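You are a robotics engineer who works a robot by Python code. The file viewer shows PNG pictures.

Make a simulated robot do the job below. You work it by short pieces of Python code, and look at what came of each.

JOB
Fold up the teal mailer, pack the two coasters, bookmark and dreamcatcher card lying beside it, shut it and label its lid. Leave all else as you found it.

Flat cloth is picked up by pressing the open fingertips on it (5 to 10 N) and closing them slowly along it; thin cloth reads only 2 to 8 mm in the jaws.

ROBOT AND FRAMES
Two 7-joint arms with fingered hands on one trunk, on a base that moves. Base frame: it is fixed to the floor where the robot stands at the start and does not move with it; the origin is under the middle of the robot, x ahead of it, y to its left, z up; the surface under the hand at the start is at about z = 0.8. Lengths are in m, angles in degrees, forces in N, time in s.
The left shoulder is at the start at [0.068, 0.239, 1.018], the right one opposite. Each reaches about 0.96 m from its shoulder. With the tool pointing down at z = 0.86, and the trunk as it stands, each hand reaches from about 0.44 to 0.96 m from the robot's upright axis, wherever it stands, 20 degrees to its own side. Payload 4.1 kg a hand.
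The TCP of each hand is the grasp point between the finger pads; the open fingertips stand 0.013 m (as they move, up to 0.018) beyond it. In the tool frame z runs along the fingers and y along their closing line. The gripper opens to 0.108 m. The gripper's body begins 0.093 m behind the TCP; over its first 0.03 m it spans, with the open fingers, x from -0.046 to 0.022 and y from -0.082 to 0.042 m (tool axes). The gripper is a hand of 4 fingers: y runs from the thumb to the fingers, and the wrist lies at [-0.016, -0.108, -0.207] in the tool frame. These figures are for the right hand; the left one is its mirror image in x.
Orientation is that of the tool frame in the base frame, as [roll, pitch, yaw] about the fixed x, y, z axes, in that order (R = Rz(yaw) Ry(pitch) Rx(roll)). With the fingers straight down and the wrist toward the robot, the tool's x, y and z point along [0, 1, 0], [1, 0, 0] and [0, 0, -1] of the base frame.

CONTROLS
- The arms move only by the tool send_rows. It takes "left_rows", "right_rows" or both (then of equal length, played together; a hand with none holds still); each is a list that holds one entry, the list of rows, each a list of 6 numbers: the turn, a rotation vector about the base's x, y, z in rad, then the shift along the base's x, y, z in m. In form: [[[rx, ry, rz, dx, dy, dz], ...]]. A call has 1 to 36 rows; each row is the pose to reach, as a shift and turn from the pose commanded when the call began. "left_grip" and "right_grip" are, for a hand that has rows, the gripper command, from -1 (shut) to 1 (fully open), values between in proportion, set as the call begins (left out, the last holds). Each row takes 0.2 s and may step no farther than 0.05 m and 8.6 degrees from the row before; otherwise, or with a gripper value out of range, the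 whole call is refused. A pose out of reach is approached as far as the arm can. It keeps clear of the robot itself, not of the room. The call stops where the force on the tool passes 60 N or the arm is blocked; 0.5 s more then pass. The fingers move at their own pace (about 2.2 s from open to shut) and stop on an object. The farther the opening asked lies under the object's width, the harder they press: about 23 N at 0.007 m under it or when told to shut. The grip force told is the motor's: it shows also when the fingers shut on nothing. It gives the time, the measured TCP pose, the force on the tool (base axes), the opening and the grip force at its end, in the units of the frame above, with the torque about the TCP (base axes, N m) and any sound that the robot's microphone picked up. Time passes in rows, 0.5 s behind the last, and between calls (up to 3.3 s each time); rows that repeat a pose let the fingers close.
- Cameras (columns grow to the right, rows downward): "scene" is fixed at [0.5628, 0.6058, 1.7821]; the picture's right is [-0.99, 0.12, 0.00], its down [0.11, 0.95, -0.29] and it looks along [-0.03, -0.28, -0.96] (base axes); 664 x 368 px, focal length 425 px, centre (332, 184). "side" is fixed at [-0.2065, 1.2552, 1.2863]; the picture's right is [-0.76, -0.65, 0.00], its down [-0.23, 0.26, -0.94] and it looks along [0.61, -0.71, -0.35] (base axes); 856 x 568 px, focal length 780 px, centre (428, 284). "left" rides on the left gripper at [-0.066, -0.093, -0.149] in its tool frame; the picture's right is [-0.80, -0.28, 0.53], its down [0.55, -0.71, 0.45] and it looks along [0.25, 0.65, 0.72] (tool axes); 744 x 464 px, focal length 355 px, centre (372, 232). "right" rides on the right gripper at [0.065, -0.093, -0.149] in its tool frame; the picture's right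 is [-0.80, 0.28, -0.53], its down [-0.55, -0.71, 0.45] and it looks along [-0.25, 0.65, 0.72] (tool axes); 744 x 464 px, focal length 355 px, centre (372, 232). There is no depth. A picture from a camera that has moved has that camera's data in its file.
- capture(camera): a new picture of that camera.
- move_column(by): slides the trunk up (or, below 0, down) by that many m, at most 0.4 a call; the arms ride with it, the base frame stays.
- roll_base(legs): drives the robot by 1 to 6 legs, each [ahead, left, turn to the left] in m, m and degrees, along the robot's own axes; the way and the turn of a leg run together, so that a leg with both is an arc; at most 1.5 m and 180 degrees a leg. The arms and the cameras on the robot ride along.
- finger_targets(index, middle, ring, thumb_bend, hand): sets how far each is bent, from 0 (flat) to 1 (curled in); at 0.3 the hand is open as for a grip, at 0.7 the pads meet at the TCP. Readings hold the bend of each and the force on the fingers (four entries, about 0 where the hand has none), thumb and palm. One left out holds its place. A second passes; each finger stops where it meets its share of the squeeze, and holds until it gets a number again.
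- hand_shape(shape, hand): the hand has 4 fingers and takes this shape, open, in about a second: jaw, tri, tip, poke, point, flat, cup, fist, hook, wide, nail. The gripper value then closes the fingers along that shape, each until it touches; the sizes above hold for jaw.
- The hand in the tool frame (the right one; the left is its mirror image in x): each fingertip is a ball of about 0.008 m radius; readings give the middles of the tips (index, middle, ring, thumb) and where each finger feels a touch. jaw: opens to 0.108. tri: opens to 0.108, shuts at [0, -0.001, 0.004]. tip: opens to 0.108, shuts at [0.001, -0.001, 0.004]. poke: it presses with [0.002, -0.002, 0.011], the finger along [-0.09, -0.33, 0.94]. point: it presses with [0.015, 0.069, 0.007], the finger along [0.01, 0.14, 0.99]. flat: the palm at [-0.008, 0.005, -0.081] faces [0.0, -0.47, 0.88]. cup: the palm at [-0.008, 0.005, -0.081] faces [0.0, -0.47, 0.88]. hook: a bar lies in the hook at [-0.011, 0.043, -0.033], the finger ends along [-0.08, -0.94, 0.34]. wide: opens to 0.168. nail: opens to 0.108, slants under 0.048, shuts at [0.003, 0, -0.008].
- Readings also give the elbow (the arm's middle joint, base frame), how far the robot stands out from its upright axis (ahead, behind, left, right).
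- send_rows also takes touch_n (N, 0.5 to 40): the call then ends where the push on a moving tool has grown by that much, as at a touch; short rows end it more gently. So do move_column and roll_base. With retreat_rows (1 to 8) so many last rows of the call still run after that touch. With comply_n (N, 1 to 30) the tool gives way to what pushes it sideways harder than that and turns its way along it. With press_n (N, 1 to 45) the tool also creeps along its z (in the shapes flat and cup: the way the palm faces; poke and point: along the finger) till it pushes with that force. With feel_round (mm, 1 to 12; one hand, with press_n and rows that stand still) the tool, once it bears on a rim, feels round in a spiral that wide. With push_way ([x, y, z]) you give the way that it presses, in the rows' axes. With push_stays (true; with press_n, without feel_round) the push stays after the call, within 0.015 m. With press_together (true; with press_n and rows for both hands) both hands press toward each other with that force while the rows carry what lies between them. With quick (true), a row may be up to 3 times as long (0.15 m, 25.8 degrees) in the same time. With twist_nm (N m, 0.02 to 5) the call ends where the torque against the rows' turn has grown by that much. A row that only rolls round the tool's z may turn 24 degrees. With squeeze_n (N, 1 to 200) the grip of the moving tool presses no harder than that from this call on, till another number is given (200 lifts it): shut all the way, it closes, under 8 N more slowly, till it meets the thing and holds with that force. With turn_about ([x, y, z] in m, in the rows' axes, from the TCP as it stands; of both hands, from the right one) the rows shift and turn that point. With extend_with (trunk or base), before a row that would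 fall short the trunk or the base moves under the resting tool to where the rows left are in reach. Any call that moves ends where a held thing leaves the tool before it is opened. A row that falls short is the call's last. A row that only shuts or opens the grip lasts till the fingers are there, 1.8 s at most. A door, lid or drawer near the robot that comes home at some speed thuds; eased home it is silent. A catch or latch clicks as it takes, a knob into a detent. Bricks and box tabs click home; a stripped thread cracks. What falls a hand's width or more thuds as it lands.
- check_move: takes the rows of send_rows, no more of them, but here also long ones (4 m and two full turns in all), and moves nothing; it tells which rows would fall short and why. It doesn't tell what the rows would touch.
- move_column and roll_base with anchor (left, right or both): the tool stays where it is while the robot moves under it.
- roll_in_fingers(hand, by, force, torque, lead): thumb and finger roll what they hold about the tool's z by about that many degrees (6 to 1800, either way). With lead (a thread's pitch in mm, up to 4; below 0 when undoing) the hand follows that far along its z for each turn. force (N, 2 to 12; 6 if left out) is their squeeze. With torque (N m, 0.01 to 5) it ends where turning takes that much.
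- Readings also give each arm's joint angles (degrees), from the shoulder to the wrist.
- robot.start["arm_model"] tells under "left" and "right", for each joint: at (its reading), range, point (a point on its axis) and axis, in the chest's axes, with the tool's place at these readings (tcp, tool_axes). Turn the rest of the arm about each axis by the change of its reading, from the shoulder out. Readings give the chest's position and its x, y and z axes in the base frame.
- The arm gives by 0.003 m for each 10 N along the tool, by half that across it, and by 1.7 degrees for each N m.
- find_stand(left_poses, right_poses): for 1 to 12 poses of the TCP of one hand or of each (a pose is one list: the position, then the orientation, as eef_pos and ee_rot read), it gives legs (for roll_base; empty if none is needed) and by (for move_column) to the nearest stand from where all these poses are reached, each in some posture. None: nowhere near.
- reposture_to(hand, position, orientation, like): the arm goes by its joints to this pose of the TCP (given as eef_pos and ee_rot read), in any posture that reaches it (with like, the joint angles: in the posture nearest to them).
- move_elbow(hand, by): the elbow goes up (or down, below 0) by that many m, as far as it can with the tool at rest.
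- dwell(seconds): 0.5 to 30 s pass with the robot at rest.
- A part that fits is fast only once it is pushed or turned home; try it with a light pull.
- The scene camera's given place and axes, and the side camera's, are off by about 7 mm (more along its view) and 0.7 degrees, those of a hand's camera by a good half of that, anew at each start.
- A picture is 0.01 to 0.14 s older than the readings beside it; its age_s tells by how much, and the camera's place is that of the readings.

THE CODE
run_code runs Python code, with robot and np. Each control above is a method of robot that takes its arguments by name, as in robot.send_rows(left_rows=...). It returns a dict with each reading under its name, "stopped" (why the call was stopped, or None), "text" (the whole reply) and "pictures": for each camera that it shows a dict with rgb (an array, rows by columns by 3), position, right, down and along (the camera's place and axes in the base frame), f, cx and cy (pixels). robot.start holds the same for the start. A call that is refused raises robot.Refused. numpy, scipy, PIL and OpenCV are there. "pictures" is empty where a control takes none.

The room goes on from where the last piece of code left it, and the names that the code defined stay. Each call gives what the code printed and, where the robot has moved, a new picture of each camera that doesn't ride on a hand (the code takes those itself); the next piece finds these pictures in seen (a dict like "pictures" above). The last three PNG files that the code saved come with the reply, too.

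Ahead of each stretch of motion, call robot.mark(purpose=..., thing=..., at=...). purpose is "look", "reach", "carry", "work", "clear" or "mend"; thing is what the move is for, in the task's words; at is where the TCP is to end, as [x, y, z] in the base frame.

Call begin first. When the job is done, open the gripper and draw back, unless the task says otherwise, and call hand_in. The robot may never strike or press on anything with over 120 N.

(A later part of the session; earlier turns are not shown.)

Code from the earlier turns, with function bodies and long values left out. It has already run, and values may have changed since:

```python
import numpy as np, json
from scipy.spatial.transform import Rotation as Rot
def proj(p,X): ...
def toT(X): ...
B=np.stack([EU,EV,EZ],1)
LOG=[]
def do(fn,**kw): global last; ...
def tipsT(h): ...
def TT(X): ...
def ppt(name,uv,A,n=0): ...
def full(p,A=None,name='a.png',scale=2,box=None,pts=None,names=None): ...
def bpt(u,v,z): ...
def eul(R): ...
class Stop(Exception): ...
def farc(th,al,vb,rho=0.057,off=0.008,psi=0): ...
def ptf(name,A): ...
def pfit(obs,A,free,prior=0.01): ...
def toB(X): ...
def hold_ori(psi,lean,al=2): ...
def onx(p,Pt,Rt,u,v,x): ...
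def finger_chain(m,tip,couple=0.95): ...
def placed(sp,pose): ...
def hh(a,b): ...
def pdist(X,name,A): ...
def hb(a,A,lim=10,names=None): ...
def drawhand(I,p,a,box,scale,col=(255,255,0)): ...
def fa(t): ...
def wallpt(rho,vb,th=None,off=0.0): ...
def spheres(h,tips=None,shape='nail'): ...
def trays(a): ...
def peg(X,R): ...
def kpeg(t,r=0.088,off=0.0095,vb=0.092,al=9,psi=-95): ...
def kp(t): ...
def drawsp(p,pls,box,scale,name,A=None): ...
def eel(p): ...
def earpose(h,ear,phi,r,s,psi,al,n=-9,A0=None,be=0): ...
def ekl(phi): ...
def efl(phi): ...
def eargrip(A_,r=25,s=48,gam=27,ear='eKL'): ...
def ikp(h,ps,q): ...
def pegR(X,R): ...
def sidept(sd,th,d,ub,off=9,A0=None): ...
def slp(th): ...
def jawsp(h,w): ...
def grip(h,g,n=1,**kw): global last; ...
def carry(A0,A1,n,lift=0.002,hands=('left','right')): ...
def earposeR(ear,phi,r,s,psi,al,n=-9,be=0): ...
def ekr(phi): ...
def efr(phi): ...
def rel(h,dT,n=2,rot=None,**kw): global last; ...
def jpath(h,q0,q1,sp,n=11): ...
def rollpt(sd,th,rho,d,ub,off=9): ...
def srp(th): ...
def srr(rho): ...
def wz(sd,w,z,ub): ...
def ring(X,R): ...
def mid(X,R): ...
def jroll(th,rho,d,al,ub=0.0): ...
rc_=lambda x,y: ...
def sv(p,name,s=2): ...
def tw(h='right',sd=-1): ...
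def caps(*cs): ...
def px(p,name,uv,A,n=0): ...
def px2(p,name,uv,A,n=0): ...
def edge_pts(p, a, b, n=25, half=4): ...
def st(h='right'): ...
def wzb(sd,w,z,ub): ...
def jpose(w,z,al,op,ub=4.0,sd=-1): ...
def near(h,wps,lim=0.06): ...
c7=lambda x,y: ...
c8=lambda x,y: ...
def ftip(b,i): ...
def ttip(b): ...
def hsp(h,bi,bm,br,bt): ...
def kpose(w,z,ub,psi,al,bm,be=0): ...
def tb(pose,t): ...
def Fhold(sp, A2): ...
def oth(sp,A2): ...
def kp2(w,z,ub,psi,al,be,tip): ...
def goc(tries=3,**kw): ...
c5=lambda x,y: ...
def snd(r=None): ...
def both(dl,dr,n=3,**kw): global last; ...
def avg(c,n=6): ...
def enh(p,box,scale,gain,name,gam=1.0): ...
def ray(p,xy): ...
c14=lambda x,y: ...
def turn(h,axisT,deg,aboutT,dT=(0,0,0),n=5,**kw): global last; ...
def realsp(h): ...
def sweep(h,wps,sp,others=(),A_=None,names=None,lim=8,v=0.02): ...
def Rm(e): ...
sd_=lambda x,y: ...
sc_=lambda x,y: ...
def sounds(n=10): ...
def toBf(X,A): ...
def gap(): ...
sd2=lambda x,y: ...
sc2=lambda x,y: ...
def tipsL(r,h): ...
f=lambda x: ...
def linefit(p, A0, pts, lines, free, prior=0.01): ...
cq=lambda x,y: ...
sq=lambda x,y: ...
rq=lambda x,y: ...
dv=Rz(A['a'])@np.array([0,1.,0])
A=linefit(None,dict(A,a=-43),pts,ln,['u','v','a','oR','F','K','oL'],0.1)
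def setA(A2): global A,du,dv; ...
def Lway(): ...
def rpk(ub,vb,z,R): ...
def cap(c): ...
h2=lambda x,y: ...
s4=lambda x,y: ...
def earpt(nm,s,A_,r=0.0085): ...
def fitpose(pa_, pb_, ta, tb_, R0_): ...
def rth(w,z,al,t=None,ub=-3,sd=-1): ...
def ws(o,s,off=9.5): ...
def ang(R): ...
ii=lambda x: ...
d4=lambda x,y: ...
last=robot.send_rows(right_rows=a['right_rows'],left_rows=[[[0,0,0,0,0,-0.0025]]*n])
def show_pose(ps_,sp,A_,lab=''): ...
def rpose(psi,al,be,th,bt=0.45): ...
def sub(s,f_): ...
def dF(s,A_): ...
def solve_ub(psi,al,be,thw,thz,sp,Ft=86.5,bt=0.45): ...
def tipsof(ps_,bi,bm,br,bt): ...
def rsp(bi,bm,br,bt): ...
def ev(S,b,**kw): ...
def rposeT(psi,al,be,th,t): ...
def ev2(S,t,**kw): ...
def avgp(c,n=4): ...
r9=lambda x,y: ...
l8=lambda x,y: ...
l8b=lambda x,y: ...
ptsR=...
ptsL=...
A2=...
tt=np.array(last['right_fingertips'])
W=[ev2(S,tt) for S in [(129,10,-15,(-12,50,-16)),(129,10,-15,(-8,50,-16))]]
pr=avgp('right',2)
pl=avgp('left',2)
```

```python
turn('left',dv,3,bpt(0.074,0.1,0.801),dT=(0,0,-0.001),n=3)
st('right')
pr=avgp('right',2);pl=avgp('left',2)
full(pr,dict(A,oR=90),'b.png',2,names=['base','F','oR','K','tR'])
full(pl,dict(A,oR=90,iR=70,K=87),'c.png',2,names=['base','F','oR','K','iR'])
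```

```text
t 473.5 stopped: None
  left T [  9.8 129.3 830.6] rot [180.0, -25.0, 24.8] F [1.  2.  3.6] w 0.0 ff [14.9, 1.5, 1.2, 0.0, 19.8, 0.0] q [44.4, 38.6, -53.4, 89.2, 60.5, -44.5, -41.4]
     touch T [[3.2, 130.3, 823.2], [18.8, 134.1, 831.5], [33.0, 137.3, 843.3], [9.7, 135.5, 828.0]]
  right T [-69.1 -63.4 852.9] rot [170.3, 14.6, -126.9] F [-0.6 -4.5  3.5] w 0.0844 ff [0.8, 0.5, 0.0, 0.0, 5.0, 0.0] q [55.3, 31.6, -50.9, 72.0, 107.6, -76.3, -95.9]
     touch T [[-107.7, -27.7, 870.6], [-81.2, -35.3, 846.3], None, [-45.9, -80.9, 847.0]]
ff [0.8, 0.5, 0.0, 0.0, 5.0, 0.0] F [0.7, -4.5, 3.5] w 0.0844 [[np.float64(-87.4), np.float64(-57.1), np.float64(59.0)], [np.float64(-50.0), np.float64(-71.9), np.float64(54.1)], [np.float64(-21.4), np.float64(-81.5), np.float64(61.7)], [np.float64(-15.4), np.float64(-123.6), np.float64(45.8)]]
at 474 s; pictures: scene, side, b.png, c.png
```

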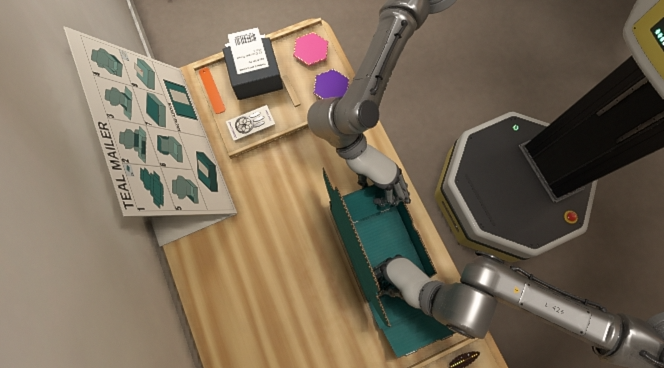

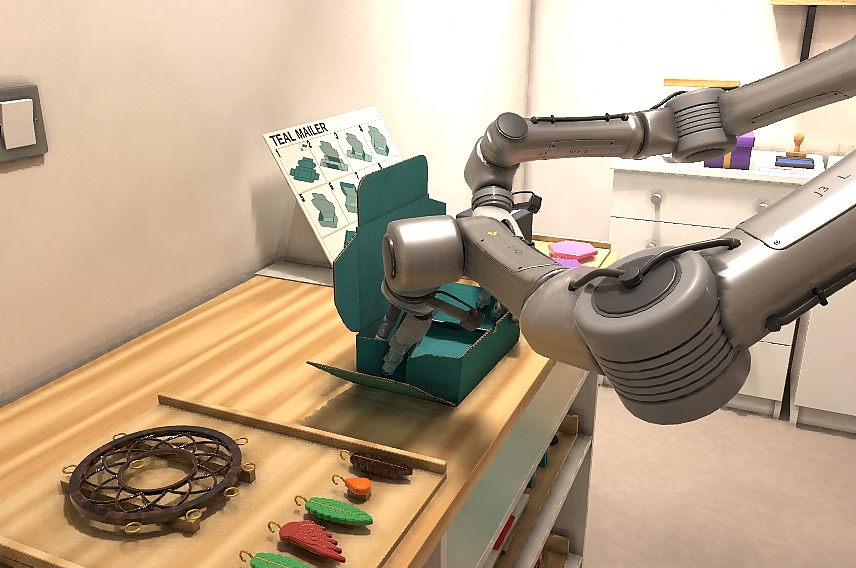

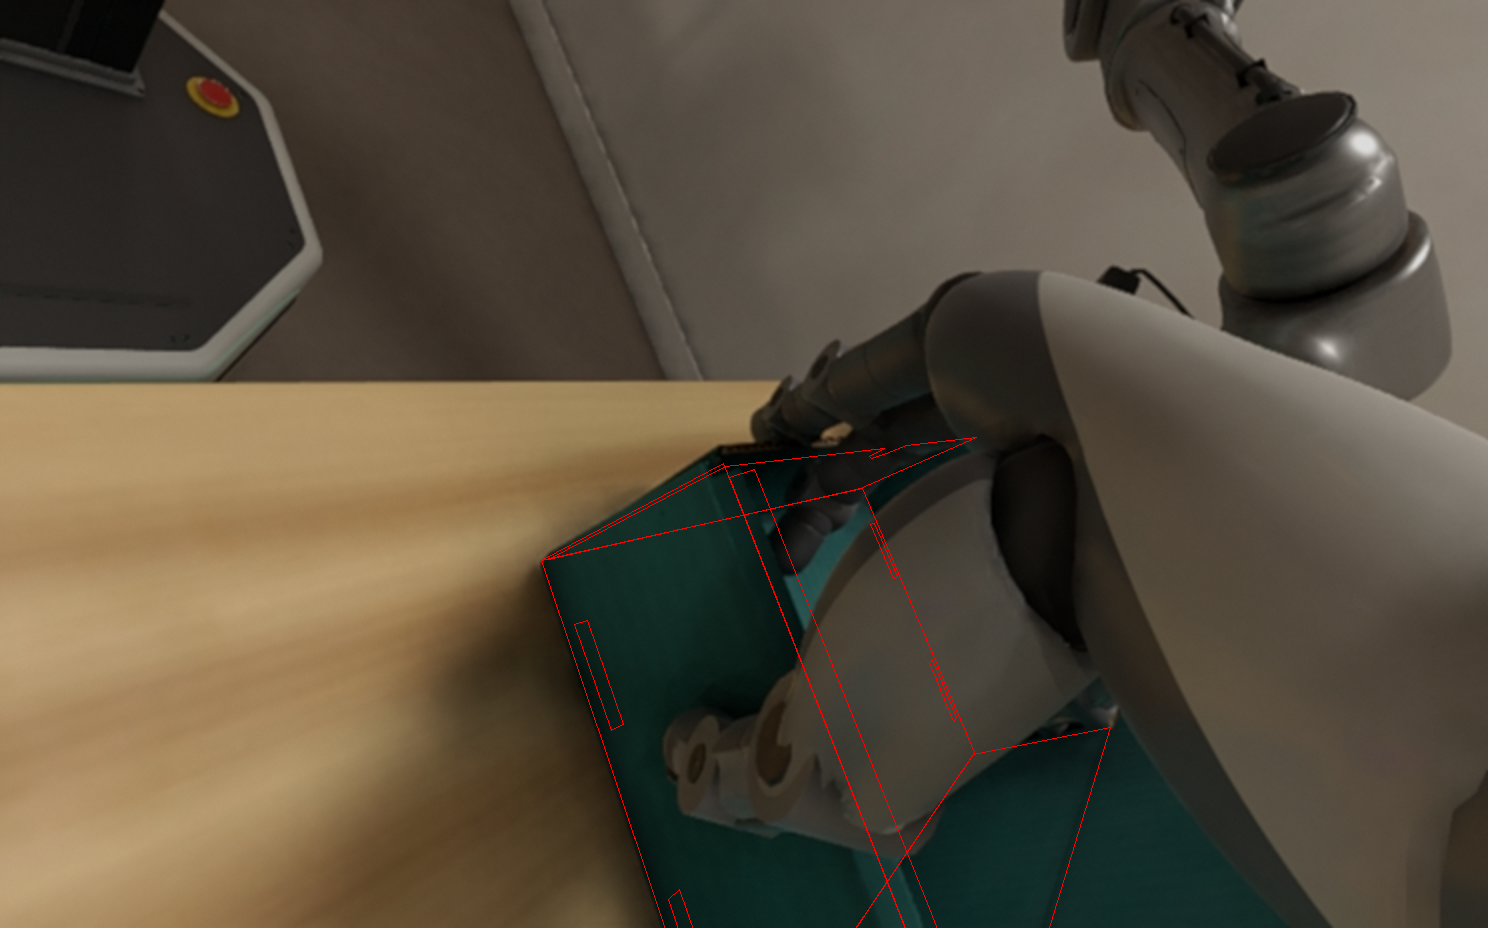

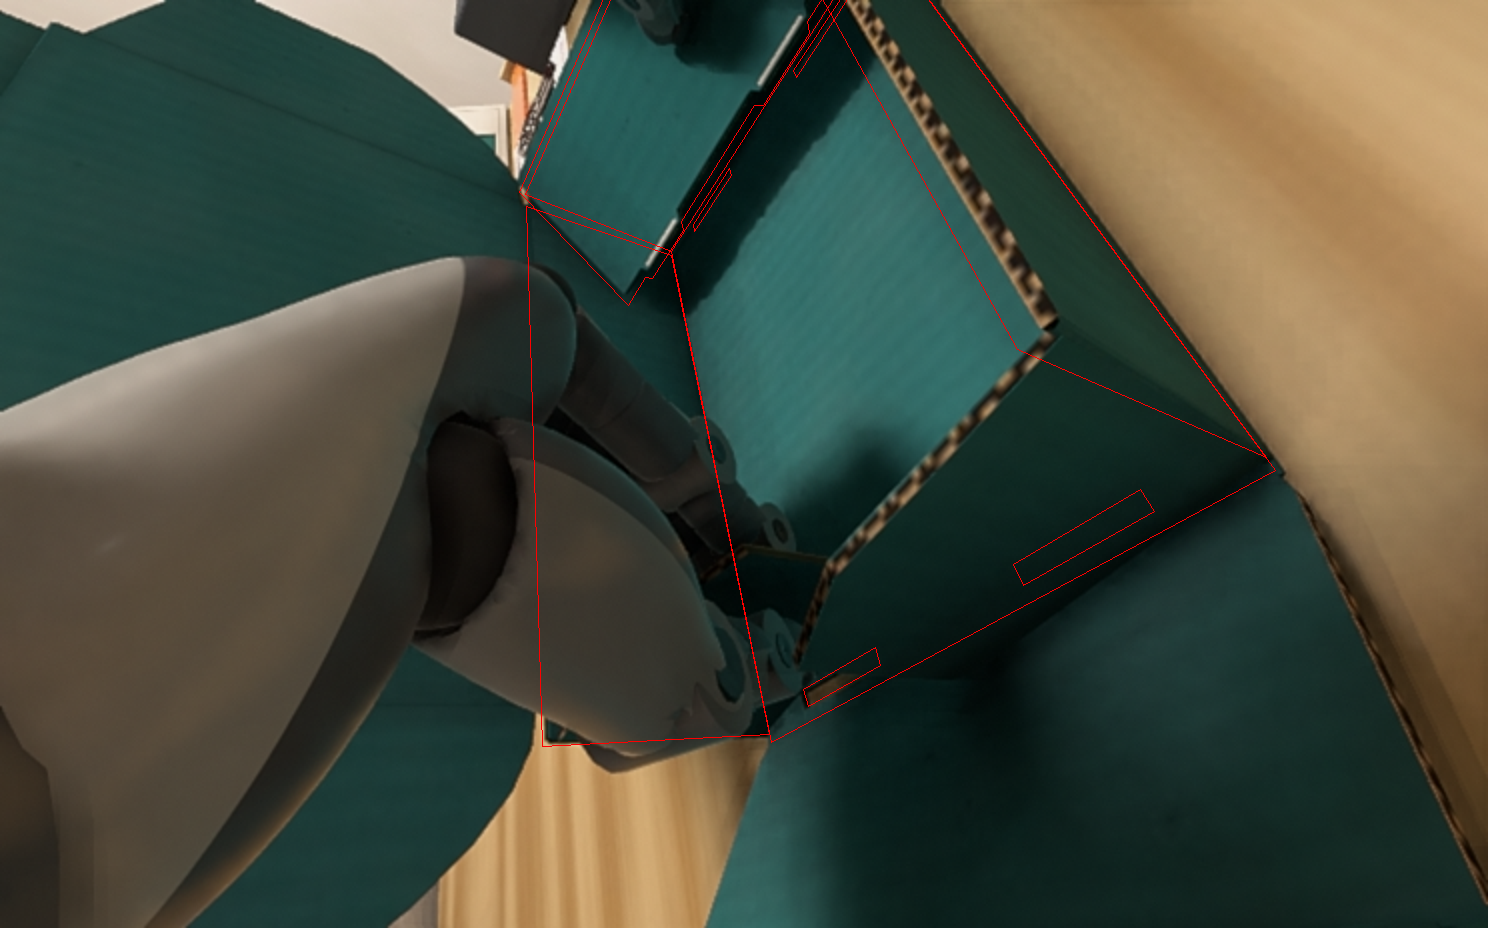

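```python
pr=avgp('right',8);pl=avgp('left',8)
enh(pr,(260,200,420,320),8,3.0,'b.png',0.7)
enh(pl,(235,70,305,130),16,2.0,'c.png',0.8)
enh(pl,(310,0,430,150),8,5.0,'a.png',0.6)
```

```text
at 474 s; pictures: b.png, c.png, a.png
```

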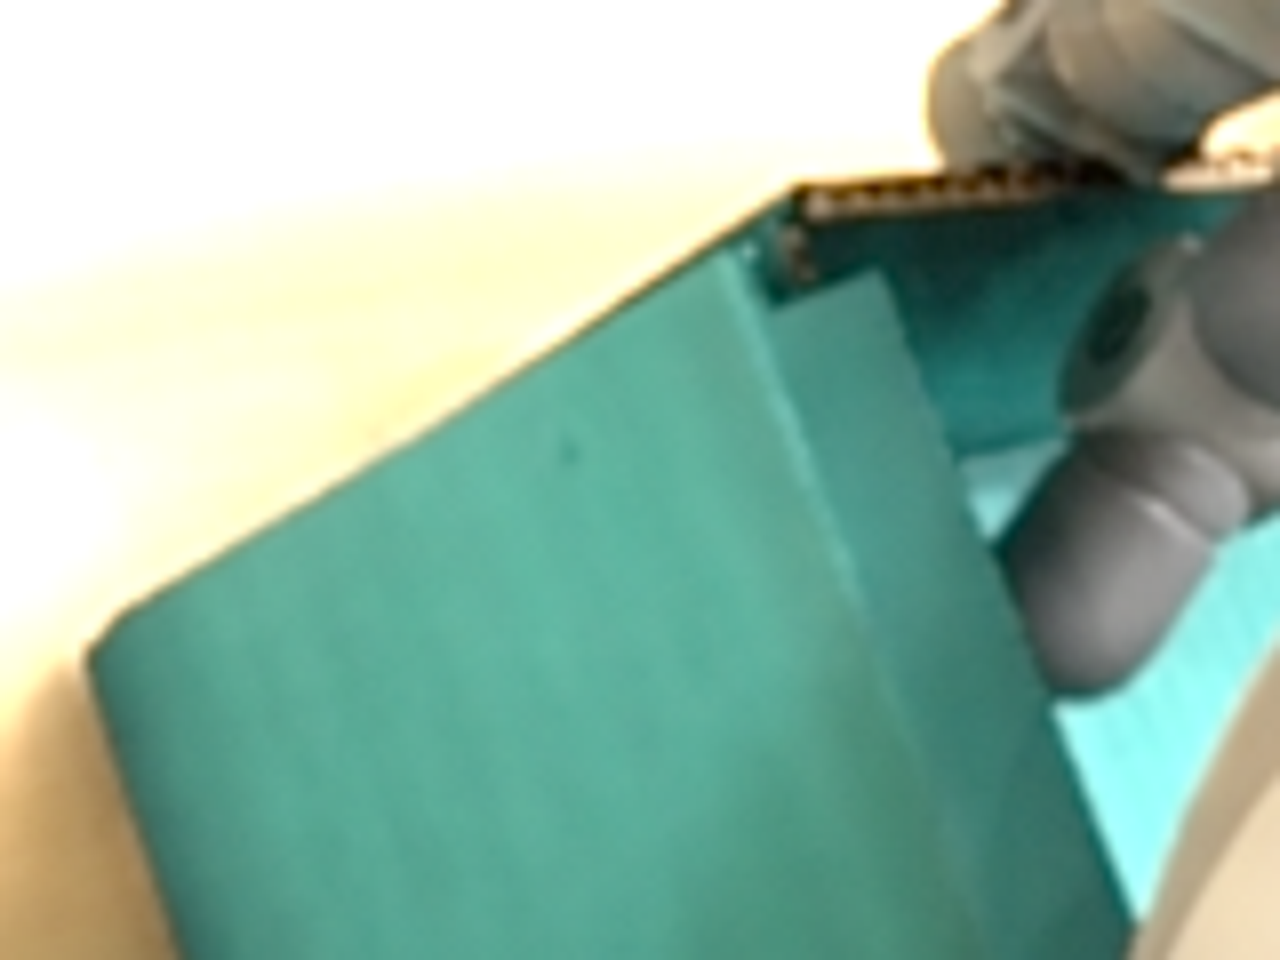

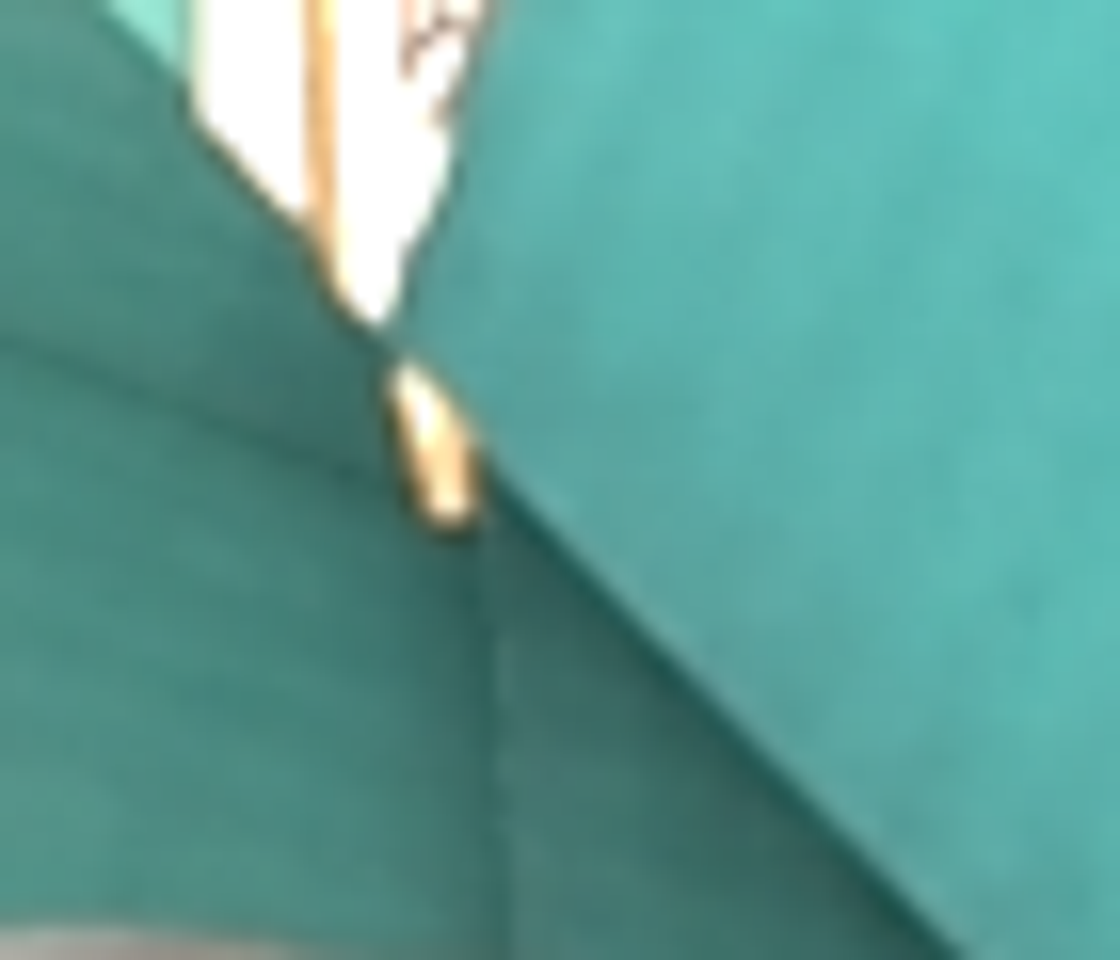

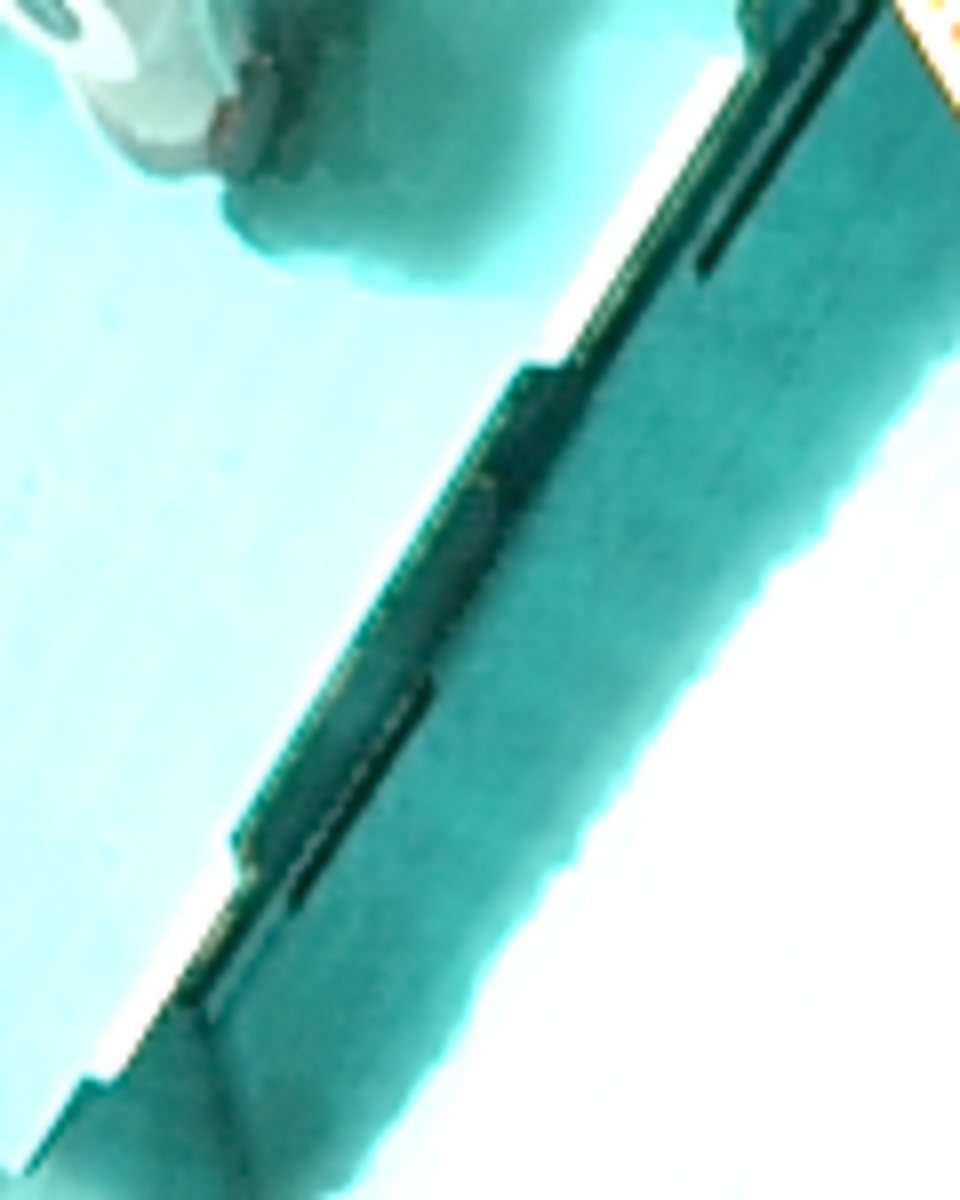

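```python
rel('left',(0,0,-0.0035),n=2)
rel('right',dv*0.0045+np.array([0,0,0.001]),n=3)
st('right')
pr=avgp('right',3);pl=avgp('left',2)
enh(pr,(260,200,420,320),8,3.0,'a.png',0.7)
full(pr,dict(A,oR=90),'b.png',2,names=['base','F','oR','K','tR'])
full(pl,dict(A,oR=90,iR=70,K=87),'c.png',2,names=['base','F','oR','K','iR'])
```

```text
t 474.4 stopped: None
  left T [  9.8 129.3 830.2] rot [179.9, -25.2, 24.8] F [1.5 2.2 8.4] w 0.0 ff [15.4, 1.8, 1.2, 0.1, 20.4, 0.0] q [44.3, 38.5, -53.4, 89.0, 60.4, -44.3, -41.6]
     touch T [[2.8, 130.3, 822.6], [18.7, 134.8, 830.9], [32.7, 137.5, 842.4], [10.3, 135.8, 828.2]]
  right T [-70.7 -62.8 853.6] rot [170.4, 14.7, -126.7] F [-1.  -3.3  3.7] w 0.0856 ff [0.0, 0.1, 3.0, 0.0, 5.8, 0.1] q [55.3, 31.6, -50.9, 71.9, 107.6, -76.3, -96.0]
     touch T [None, None, [-51.9, -49.1, 856.4], [-46.8, -80.2, 848.1]]
t 475.5 stopped: None
  left T [ 10.2 129.4 830.9] rot [180.0, -25.2, 24.9] F [1.3 4.1 8.1] w 0.0 ff [15.8, 1.3, 0.5, 0.0, 20.6, 0.0] q [44.3, 38.5, -53.4, 89.0, 60.4, -44.3, -41.5]
     touch T [[3.2, 130.9, 823.7], [19.1, 134.9, 832.5], [33.3, 138.7, 843.3], [10.9, 135.1, 829.2]]
  right T [-71.5 -60.  853.8] rot [170.3, 14.5, -126.9] F [-2.5 -7.4  1.1] w 0.0854 ff [0.9, 0.0, 0.0, 0.0, 7.7, 0.1] q [55.4, 31.4, -51.0, 72.2, 107.4, -76.1, -95.2]
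     touch T [[-111.3, -23.9, 870.4], None, None, [-47.5, -77.4, 848.1]]
ff [0.9, 0.0, 0.0, 0.0, 7.7, 0.1] F [-0.2, -7.8, 1.1] w 0.0854 [[np.float64(-89.9), np.float64(-53.8), np.float64(59.9)], [np.float64(-52.5), np.float64(-68.6), np.float64(55.0)], [np.float64(-26.3), np.float64(-76.6), np.float64(61.1)], [np.float64(-16.9), np.float64(-121.0), np.float64(46.1)]]
at 476 s; pictures: scene, side, a.png, b.png, c.png
```

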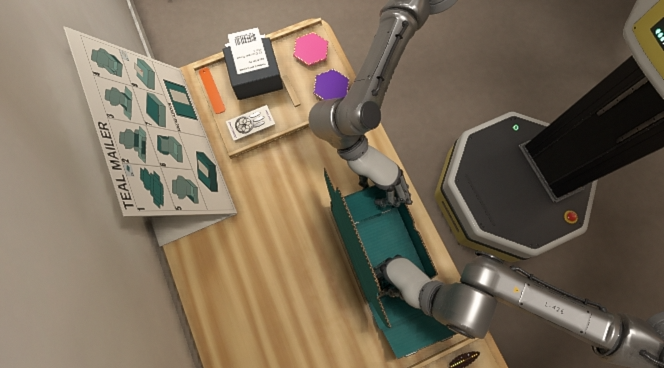

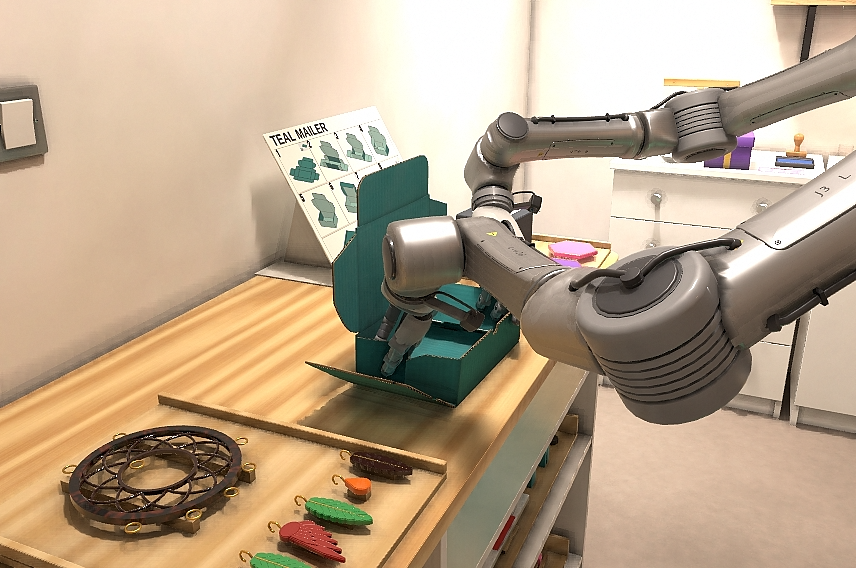

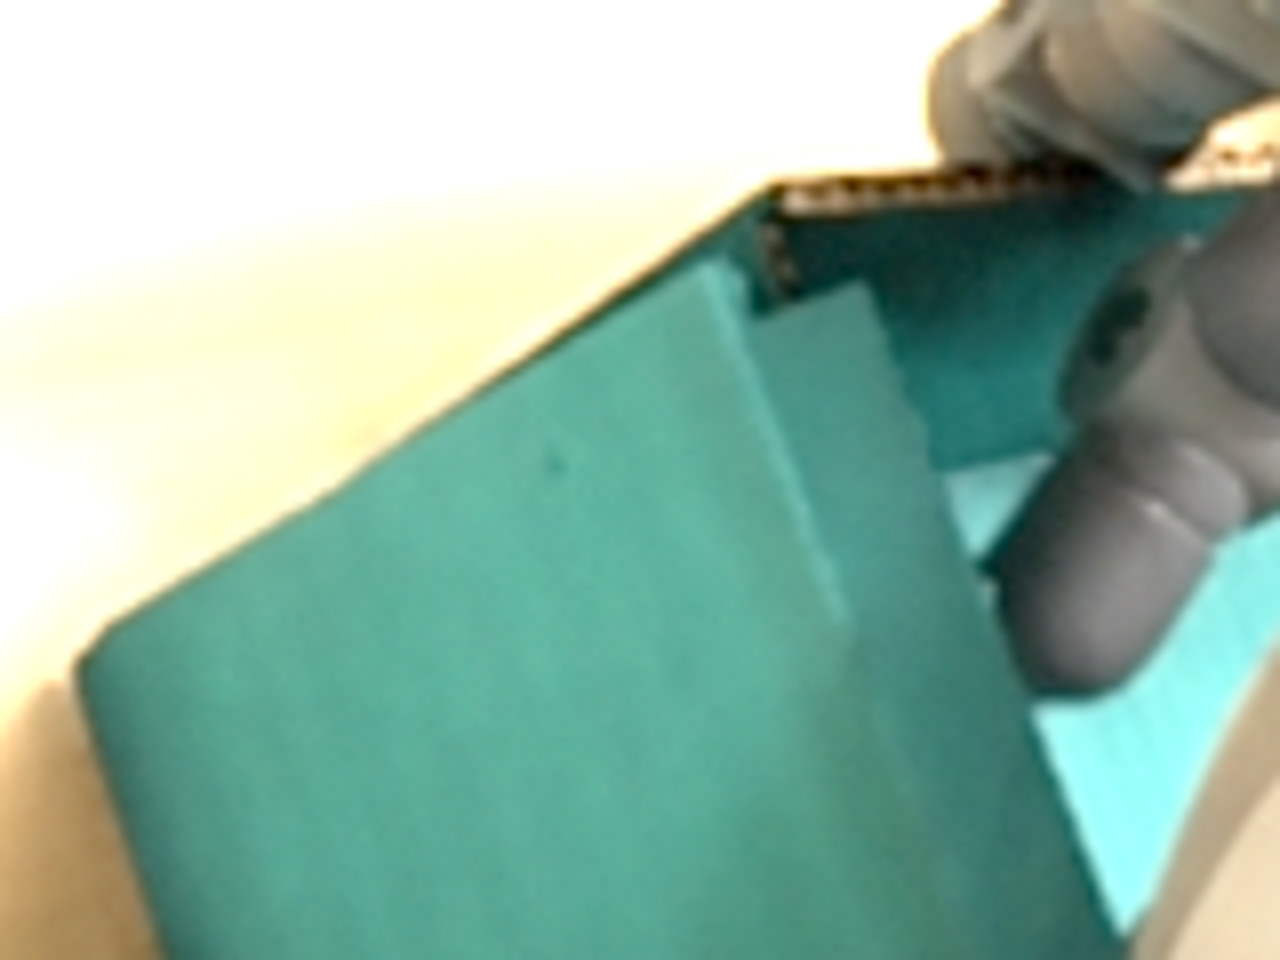

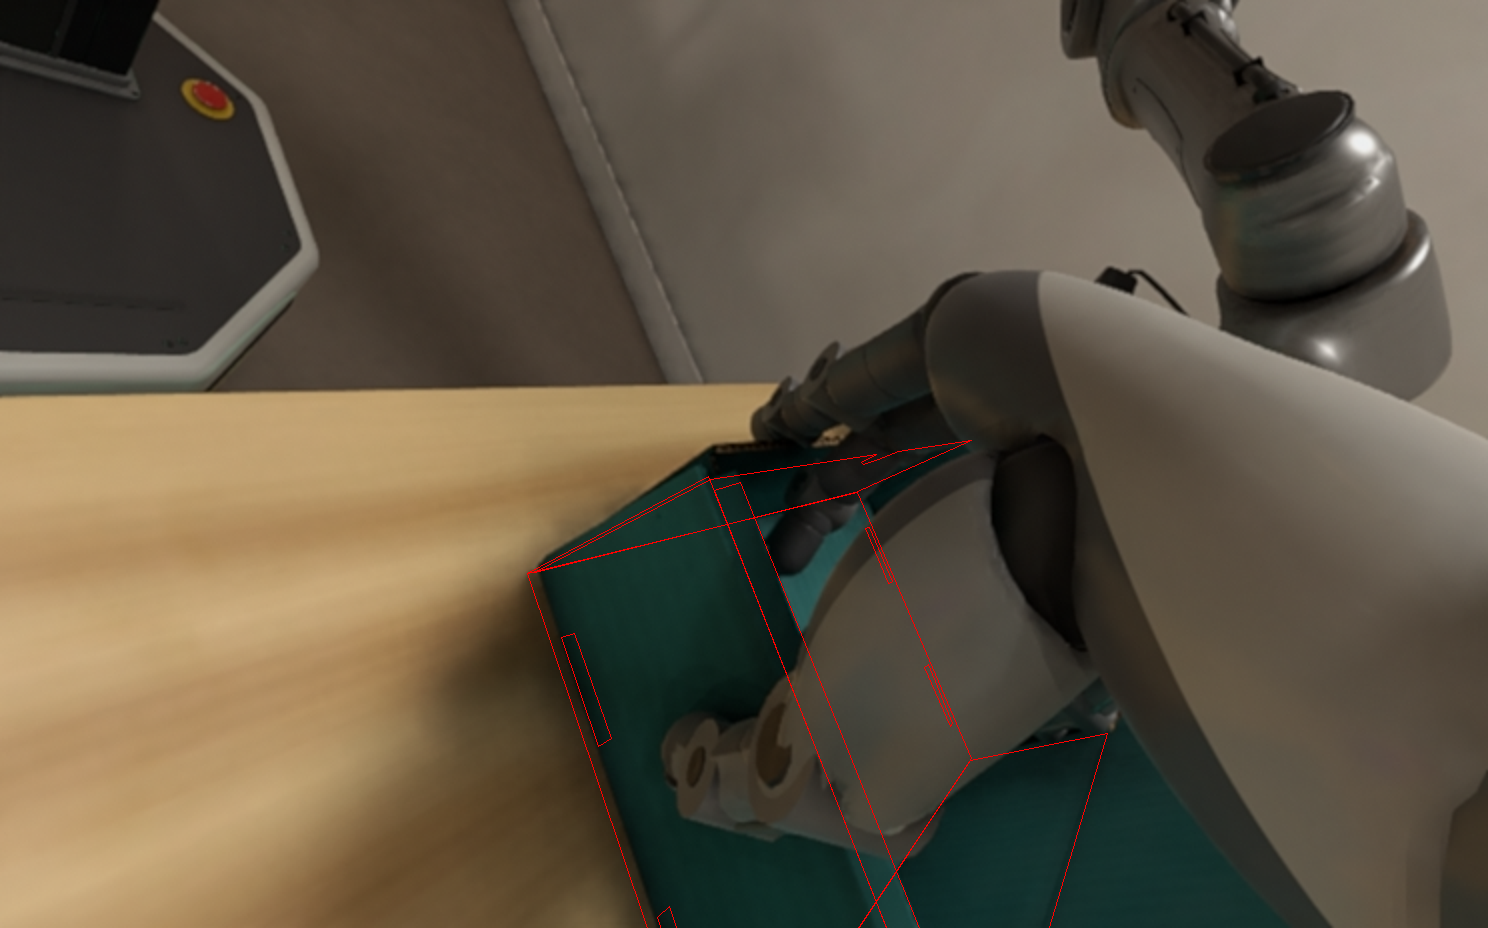

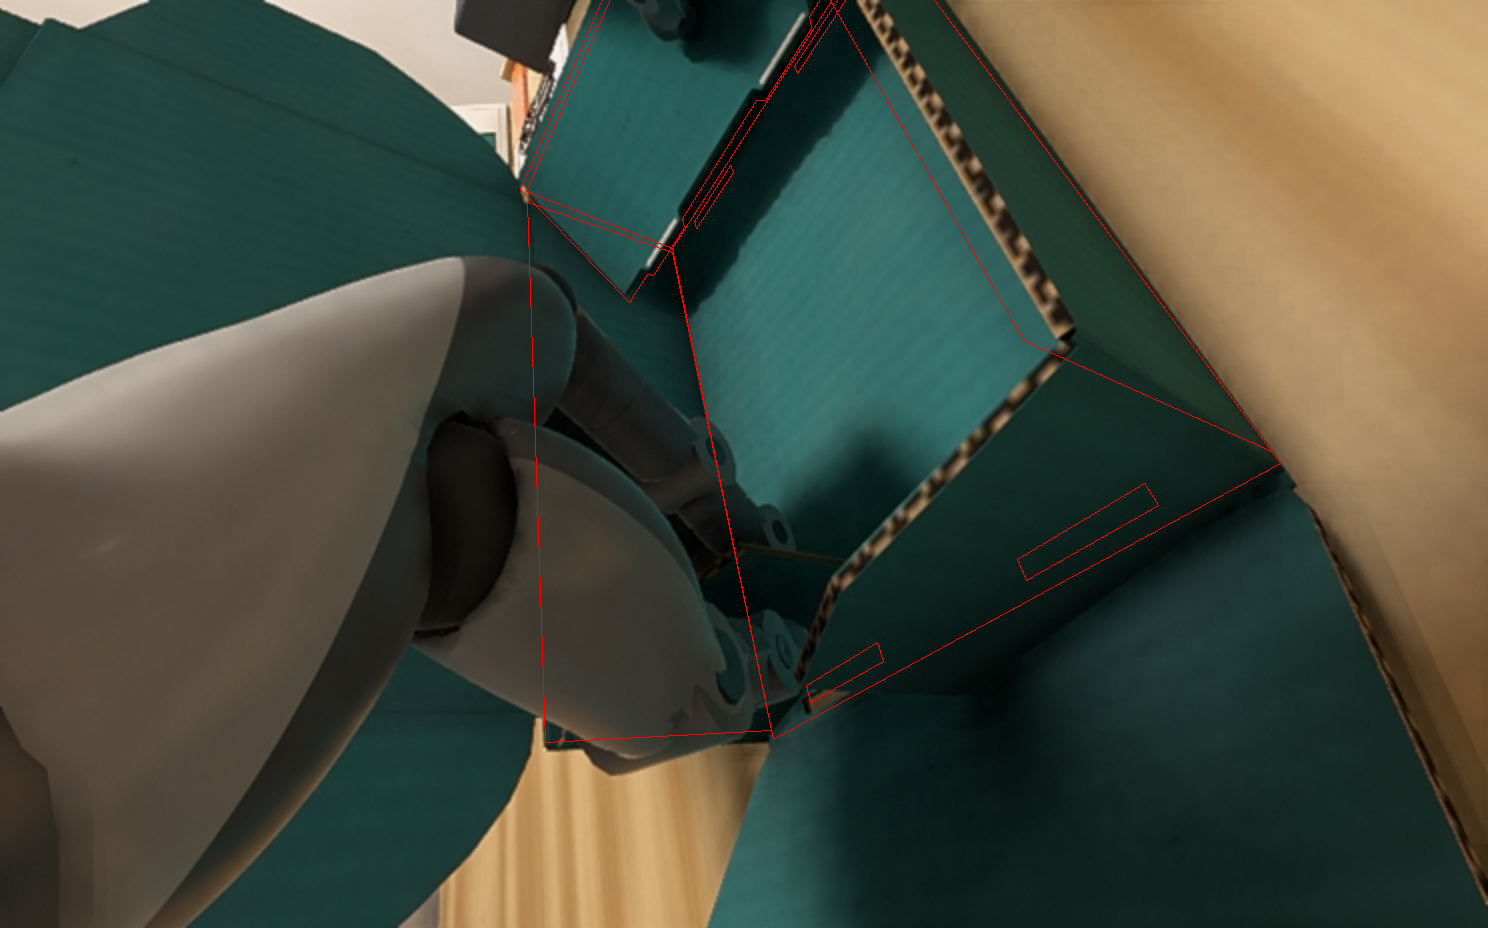

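```python
for i,r in enumerate(LOG):
    if 'right_finger forces' not in r: continue
    ff=r['right_finger forces']
    if ff[4]>1.0 or sum(ff[:3])>1.5:
        R=B.T@eul(r['right_ee_rot']) if False else B.T@Rot.from_euler('xyz',r['right_ee_rot'],degrees=True).as_matrix()
        p=toT(np.array(r['right_eef_pos']));t=(p+np.array(r['right_fingertips'])@R.T)*1000
        F=B.T@np.array(r['right_contact_force'])
        if r['time']>230 and r['time']<446: print(i,round(r['time']),'ff',[round(x) for x in ff[:3]],round(ff[4],1),'F',np.round(F).astype(int),'m',np.round(t[1]-[0,0,801]).astype(int),'t',np.round(t[3]-[0,0,801]).astype(int))
```

```text
105 233 ff [0, 0, 3] 0.0 F [-3  0  1] m [-224  -34   49] t [-253  -85   26]
107 239 ff [0, 2, 0] 0.1 F [ 0 -1  1] m [-123  -38   91] t [-134  -92   62]
108 241 ff [0, 2, 0] 0.0 F [-1 -1  2] m [-119  -27   74] t [-131  -87   55]
109 243 ff [0, 2, 0] 0.4 F [1 0 2] m [-119  -34   78] t [-133  -87   60]
110 245 ff [0, 2, 0] 0.0 F [0 0 1] m [-117  -33   72] t [-130  -88   52]
111 246 ff [0, 3, 0] 0.0 F [0 2 3] m [-119  -33   70] t [-130  -89   50]
112 248 ff [1, 6, 0] 0.1 F [-1  0  8] m [-120  -35   65] t [-133  -90   45]
113 250 ff [9, 6, 2] 1.0 F [-3  1 19] m [-119  -32   65] t [-132  -85   50]
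115 253 ff [0, 1, 0] 1.1 F [ 0 -1  1] m [-120  -33   78] t [-133  -88   55]
119 260 ff [0, 4, 0] 0.1 F [ 2 -1  4] m [-188  -27   68] t [-174  -87   62]
120 262 ff [1, 2, 0] 0.2 F [-2  1  1] m [-191  -27   68] t [-176  -85   63]
121 263 ff [0, 2, 0] 0.0 F [0 0 2] m [-186  -28   58] t [-173  -86   53]
122 265 ff [1, 2, 0] 5.3 F [ 1 -4  1] m [-180  -34   55] t [-176  -78   53]
123 266 ff [0, 1, 0] 1.5 F [0 0 1] m [-179  -31   55] t [-174  -81   49]
124 267 ff [0, 2, 0] 3.9 F [ 0 -1 -1] m [-180  -37   52] t [-176  -81   50]
126 270 ff [1, 2, 0] 3.6 F [-1 -1  4] m [-178  -43   37] t [-178  -79   39]
127 271 ff [1, 2, 0] 2.3 F [0 0 3] m [-178  -45   33] t [-178  -79   37]
128 272 ff [0, 4, 8] 9.1 F [2 2 1] m [-176  -50   34] t [-179  -80   33]
129 273 ff [0, 7, 1] 3.0 F [0 4 6] m [-175  -50   32] t [-177  -81   30]
130 274 ff [0, 5, 2] 4.5 F [-1  3  3] m [-174  -52   31] t [-176  -81   30]
131 276 ff [0, 6, 1] 4.7 F [0 3 3] m [-173  -52   34] t [-176  -82   30]
132 276 ff [0, 5, 1] 3.9 F [1 1 2] m [-174  -51   32] t [-175  -80   30]
133 278 ff [0, 8, 4] 12.6 F [1 0 4] m [-174  -53   32] t [-177  -79   28]
134 279 ff [0, 7, 9] 17.6 F [ 0 -1  2] m [-173  -52   34] t [-179  -78   30]
135 281 ff [0, 1, 0] 1.6 F [0 0 0] m [-175  -44   35] t [-178  -82   30]
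136 282 ff [0, 1, 1] 0.3 F [ 0  0 -1] m [-178  -41   35] t [-178  -82   31]
137 284 ff [0, 1, 1] 0.0 F [2 2 1] m [-178  -42   19] t [-180  -83   16]
138 285 ff [6, 5, 7] 17.3 F [-2 -3  0] m [-179  -49   16] t [-184  -75   15]
139 286 ff [2, 9, 6] 16.5 F [-3 -1 -1] m [-181  -49   18] t [-185  -72   15]
140 288 ff [3, 10, 6] 15.4 F [-3 -1  0] m [-181  -51   14] t [-186  -73   17]
141 289 ff [14, 20, 7] 13.7 F [-4 -3  9] m [-180  -51   15] t [-187  -73   15]
142 291 ff [0, 6, 10] 17.4 F [-2 -1  0] m [-179  -54   16] t [-185  -73   14]
143 292 ff [0, 12, 8] 17.8 F [0 0 0] m [-178  -52   15] t [-185  -73   14]
144 294 ff [2, 13, 7] 17.2 F [0 1 0] m [-178  -52   15] t [-185  -73   14]
145 296 ff [1, 15, 10] 20.0 F [ 1 -1  1] m [-177  -53   15] t [-184  -72   14]
146 303 ff [1, 14, 10] 20.0 F [0 0 1] m [-177  -53   15] t [-184  -72   14]
147 306 ff [0, 19, 6] 21.7 F [ 0 -4  0] m [-180  -54   16] t [-187  -73   15]
148 307 ff [6, 13, 0] 0.0 F [ 6 -3 -1] m [-179  -43   17] t [-179  -83   16]
149 309 ff [0, 1, 0] 1.5 F [ 1 -1  0] m [-181  -45   27] t [-188  -78   22]
150 310 ff [0, 7, 0] 9.9 F [-1 -4  3] m [-182  -47   22] t [-188  -75   24]
151 310 ff [0, 8, 0] 9.8 F [-1 -2  6] m [-180  -48   20] t [-188  -74   24]
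152 311 ff [0, 7, 7] 15.8 F [-1 -2  6] m [-181  -49   22] t [-187  -74   22]
153 312 ff [0, 7, 7] 15.7 F [ 1 -2  6] m [-181  -49   22] t [-187  -74   22]
154 313 ff [0, 6, 6] 12.3 F [ 4  0 -4] m [-181  -49   23] t [-188  -74   24]
155 314 ff [0, 10, 2] 10.7 F [ 0  0 -1] m [-180  -49   24] t [-191  -66   25]
156 317 ff [0, 10, 2] 10.9 F [0 0 0] m [-180  -49   24] t [-191  -66   24]
157 330 ff [0, 10, 2] 11.3 F [1 0 1] m [-180  -50   24] t [-191  -67   24]
158 332 ff [0, 10, 2] 11.1 F [-1  1  0] m [-180  -50   24] t [-191  -67   24]
159 335 ff [0, 11, 2] 10.7 F [2 0 0] m [-179  -49   24] t [-192  -67   24]
160 341 ff [0, 3, 0] 0.0 F [ 2  0 -1] m [-180  -49   22] t [-184  -89   21]
163 357 ff [0, 6, 0] 6.4 F [ 1 -1  1] m [-178  -52   29] t [-189  -68   27]
164 367 ff [0, 6, 0] 5.6 F [ 0 -1 -1] m [-174  -54   30] t [-190  -69   26]
165 369 ff [0, 6, 0] 6.5 F [-1  1  0] m [-175  -54   30] t [-190  -68   26]
170 393 ff [4, 4, 0] 8.0 F [0 0 1] m [-139  -85   54] t [-159  -96   56]
171 396 ff [13, 8, 0] 21.7 F [0 0 0] m [  -6 -131   56] t [ -12 -151   56]
186 431 ff [0, 0, 0] 2.1 F [-1 -2  0] m [-18 -13 112] t [ -19 -113   43]
187 433 ff [0, 0, 0] 1.6 F [-1 -2 -1] m [-18 -13 112] t [ -20 -113   43]
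188 438 ff [0, 0, 0] 1.6 F [ 1 -2 -1] m [-18 -13 112] t [ -20 -113   44]
189 444 ff [0, 6, 6] 10.8 F [0 2 1] m [-16 -38  92] t [ -18 -107   46]
190 445 ff [0, 0, 0] 4.4 F [-1 -5  0] m [-17 -23 107] t [-23 -96  57]
at 476 s; pictures: none, as the robot has not moved
```

```python
pd_=avgp('side',10);psn=avgp('scene',10)
X=TT(bpt(0.072,-0.112,0.873))
print(proj(pd_,X),proj(psn,X))
c=proj(pd_,X).astype(int);enh(pd_,(c[0]-45,c[1]-45,c[0]+45,c[1]+45),12,2.2,'a.png',0.8)
c=proj(psn,X).astype(int);enh(psn,(c[0]-35,c[1]-40,c[0]+45,c[1]+40),13,2.0,'b.png',0.8)
pl=avgp('left',8);enh(pl,(0,0,300,150),5,2.0,'c.png',0.8)
```

```text
[431.1375813  280.85301173] [331.89333921 203.49160726]
at 476 s; pictures: a.png, b.png, c.png
```

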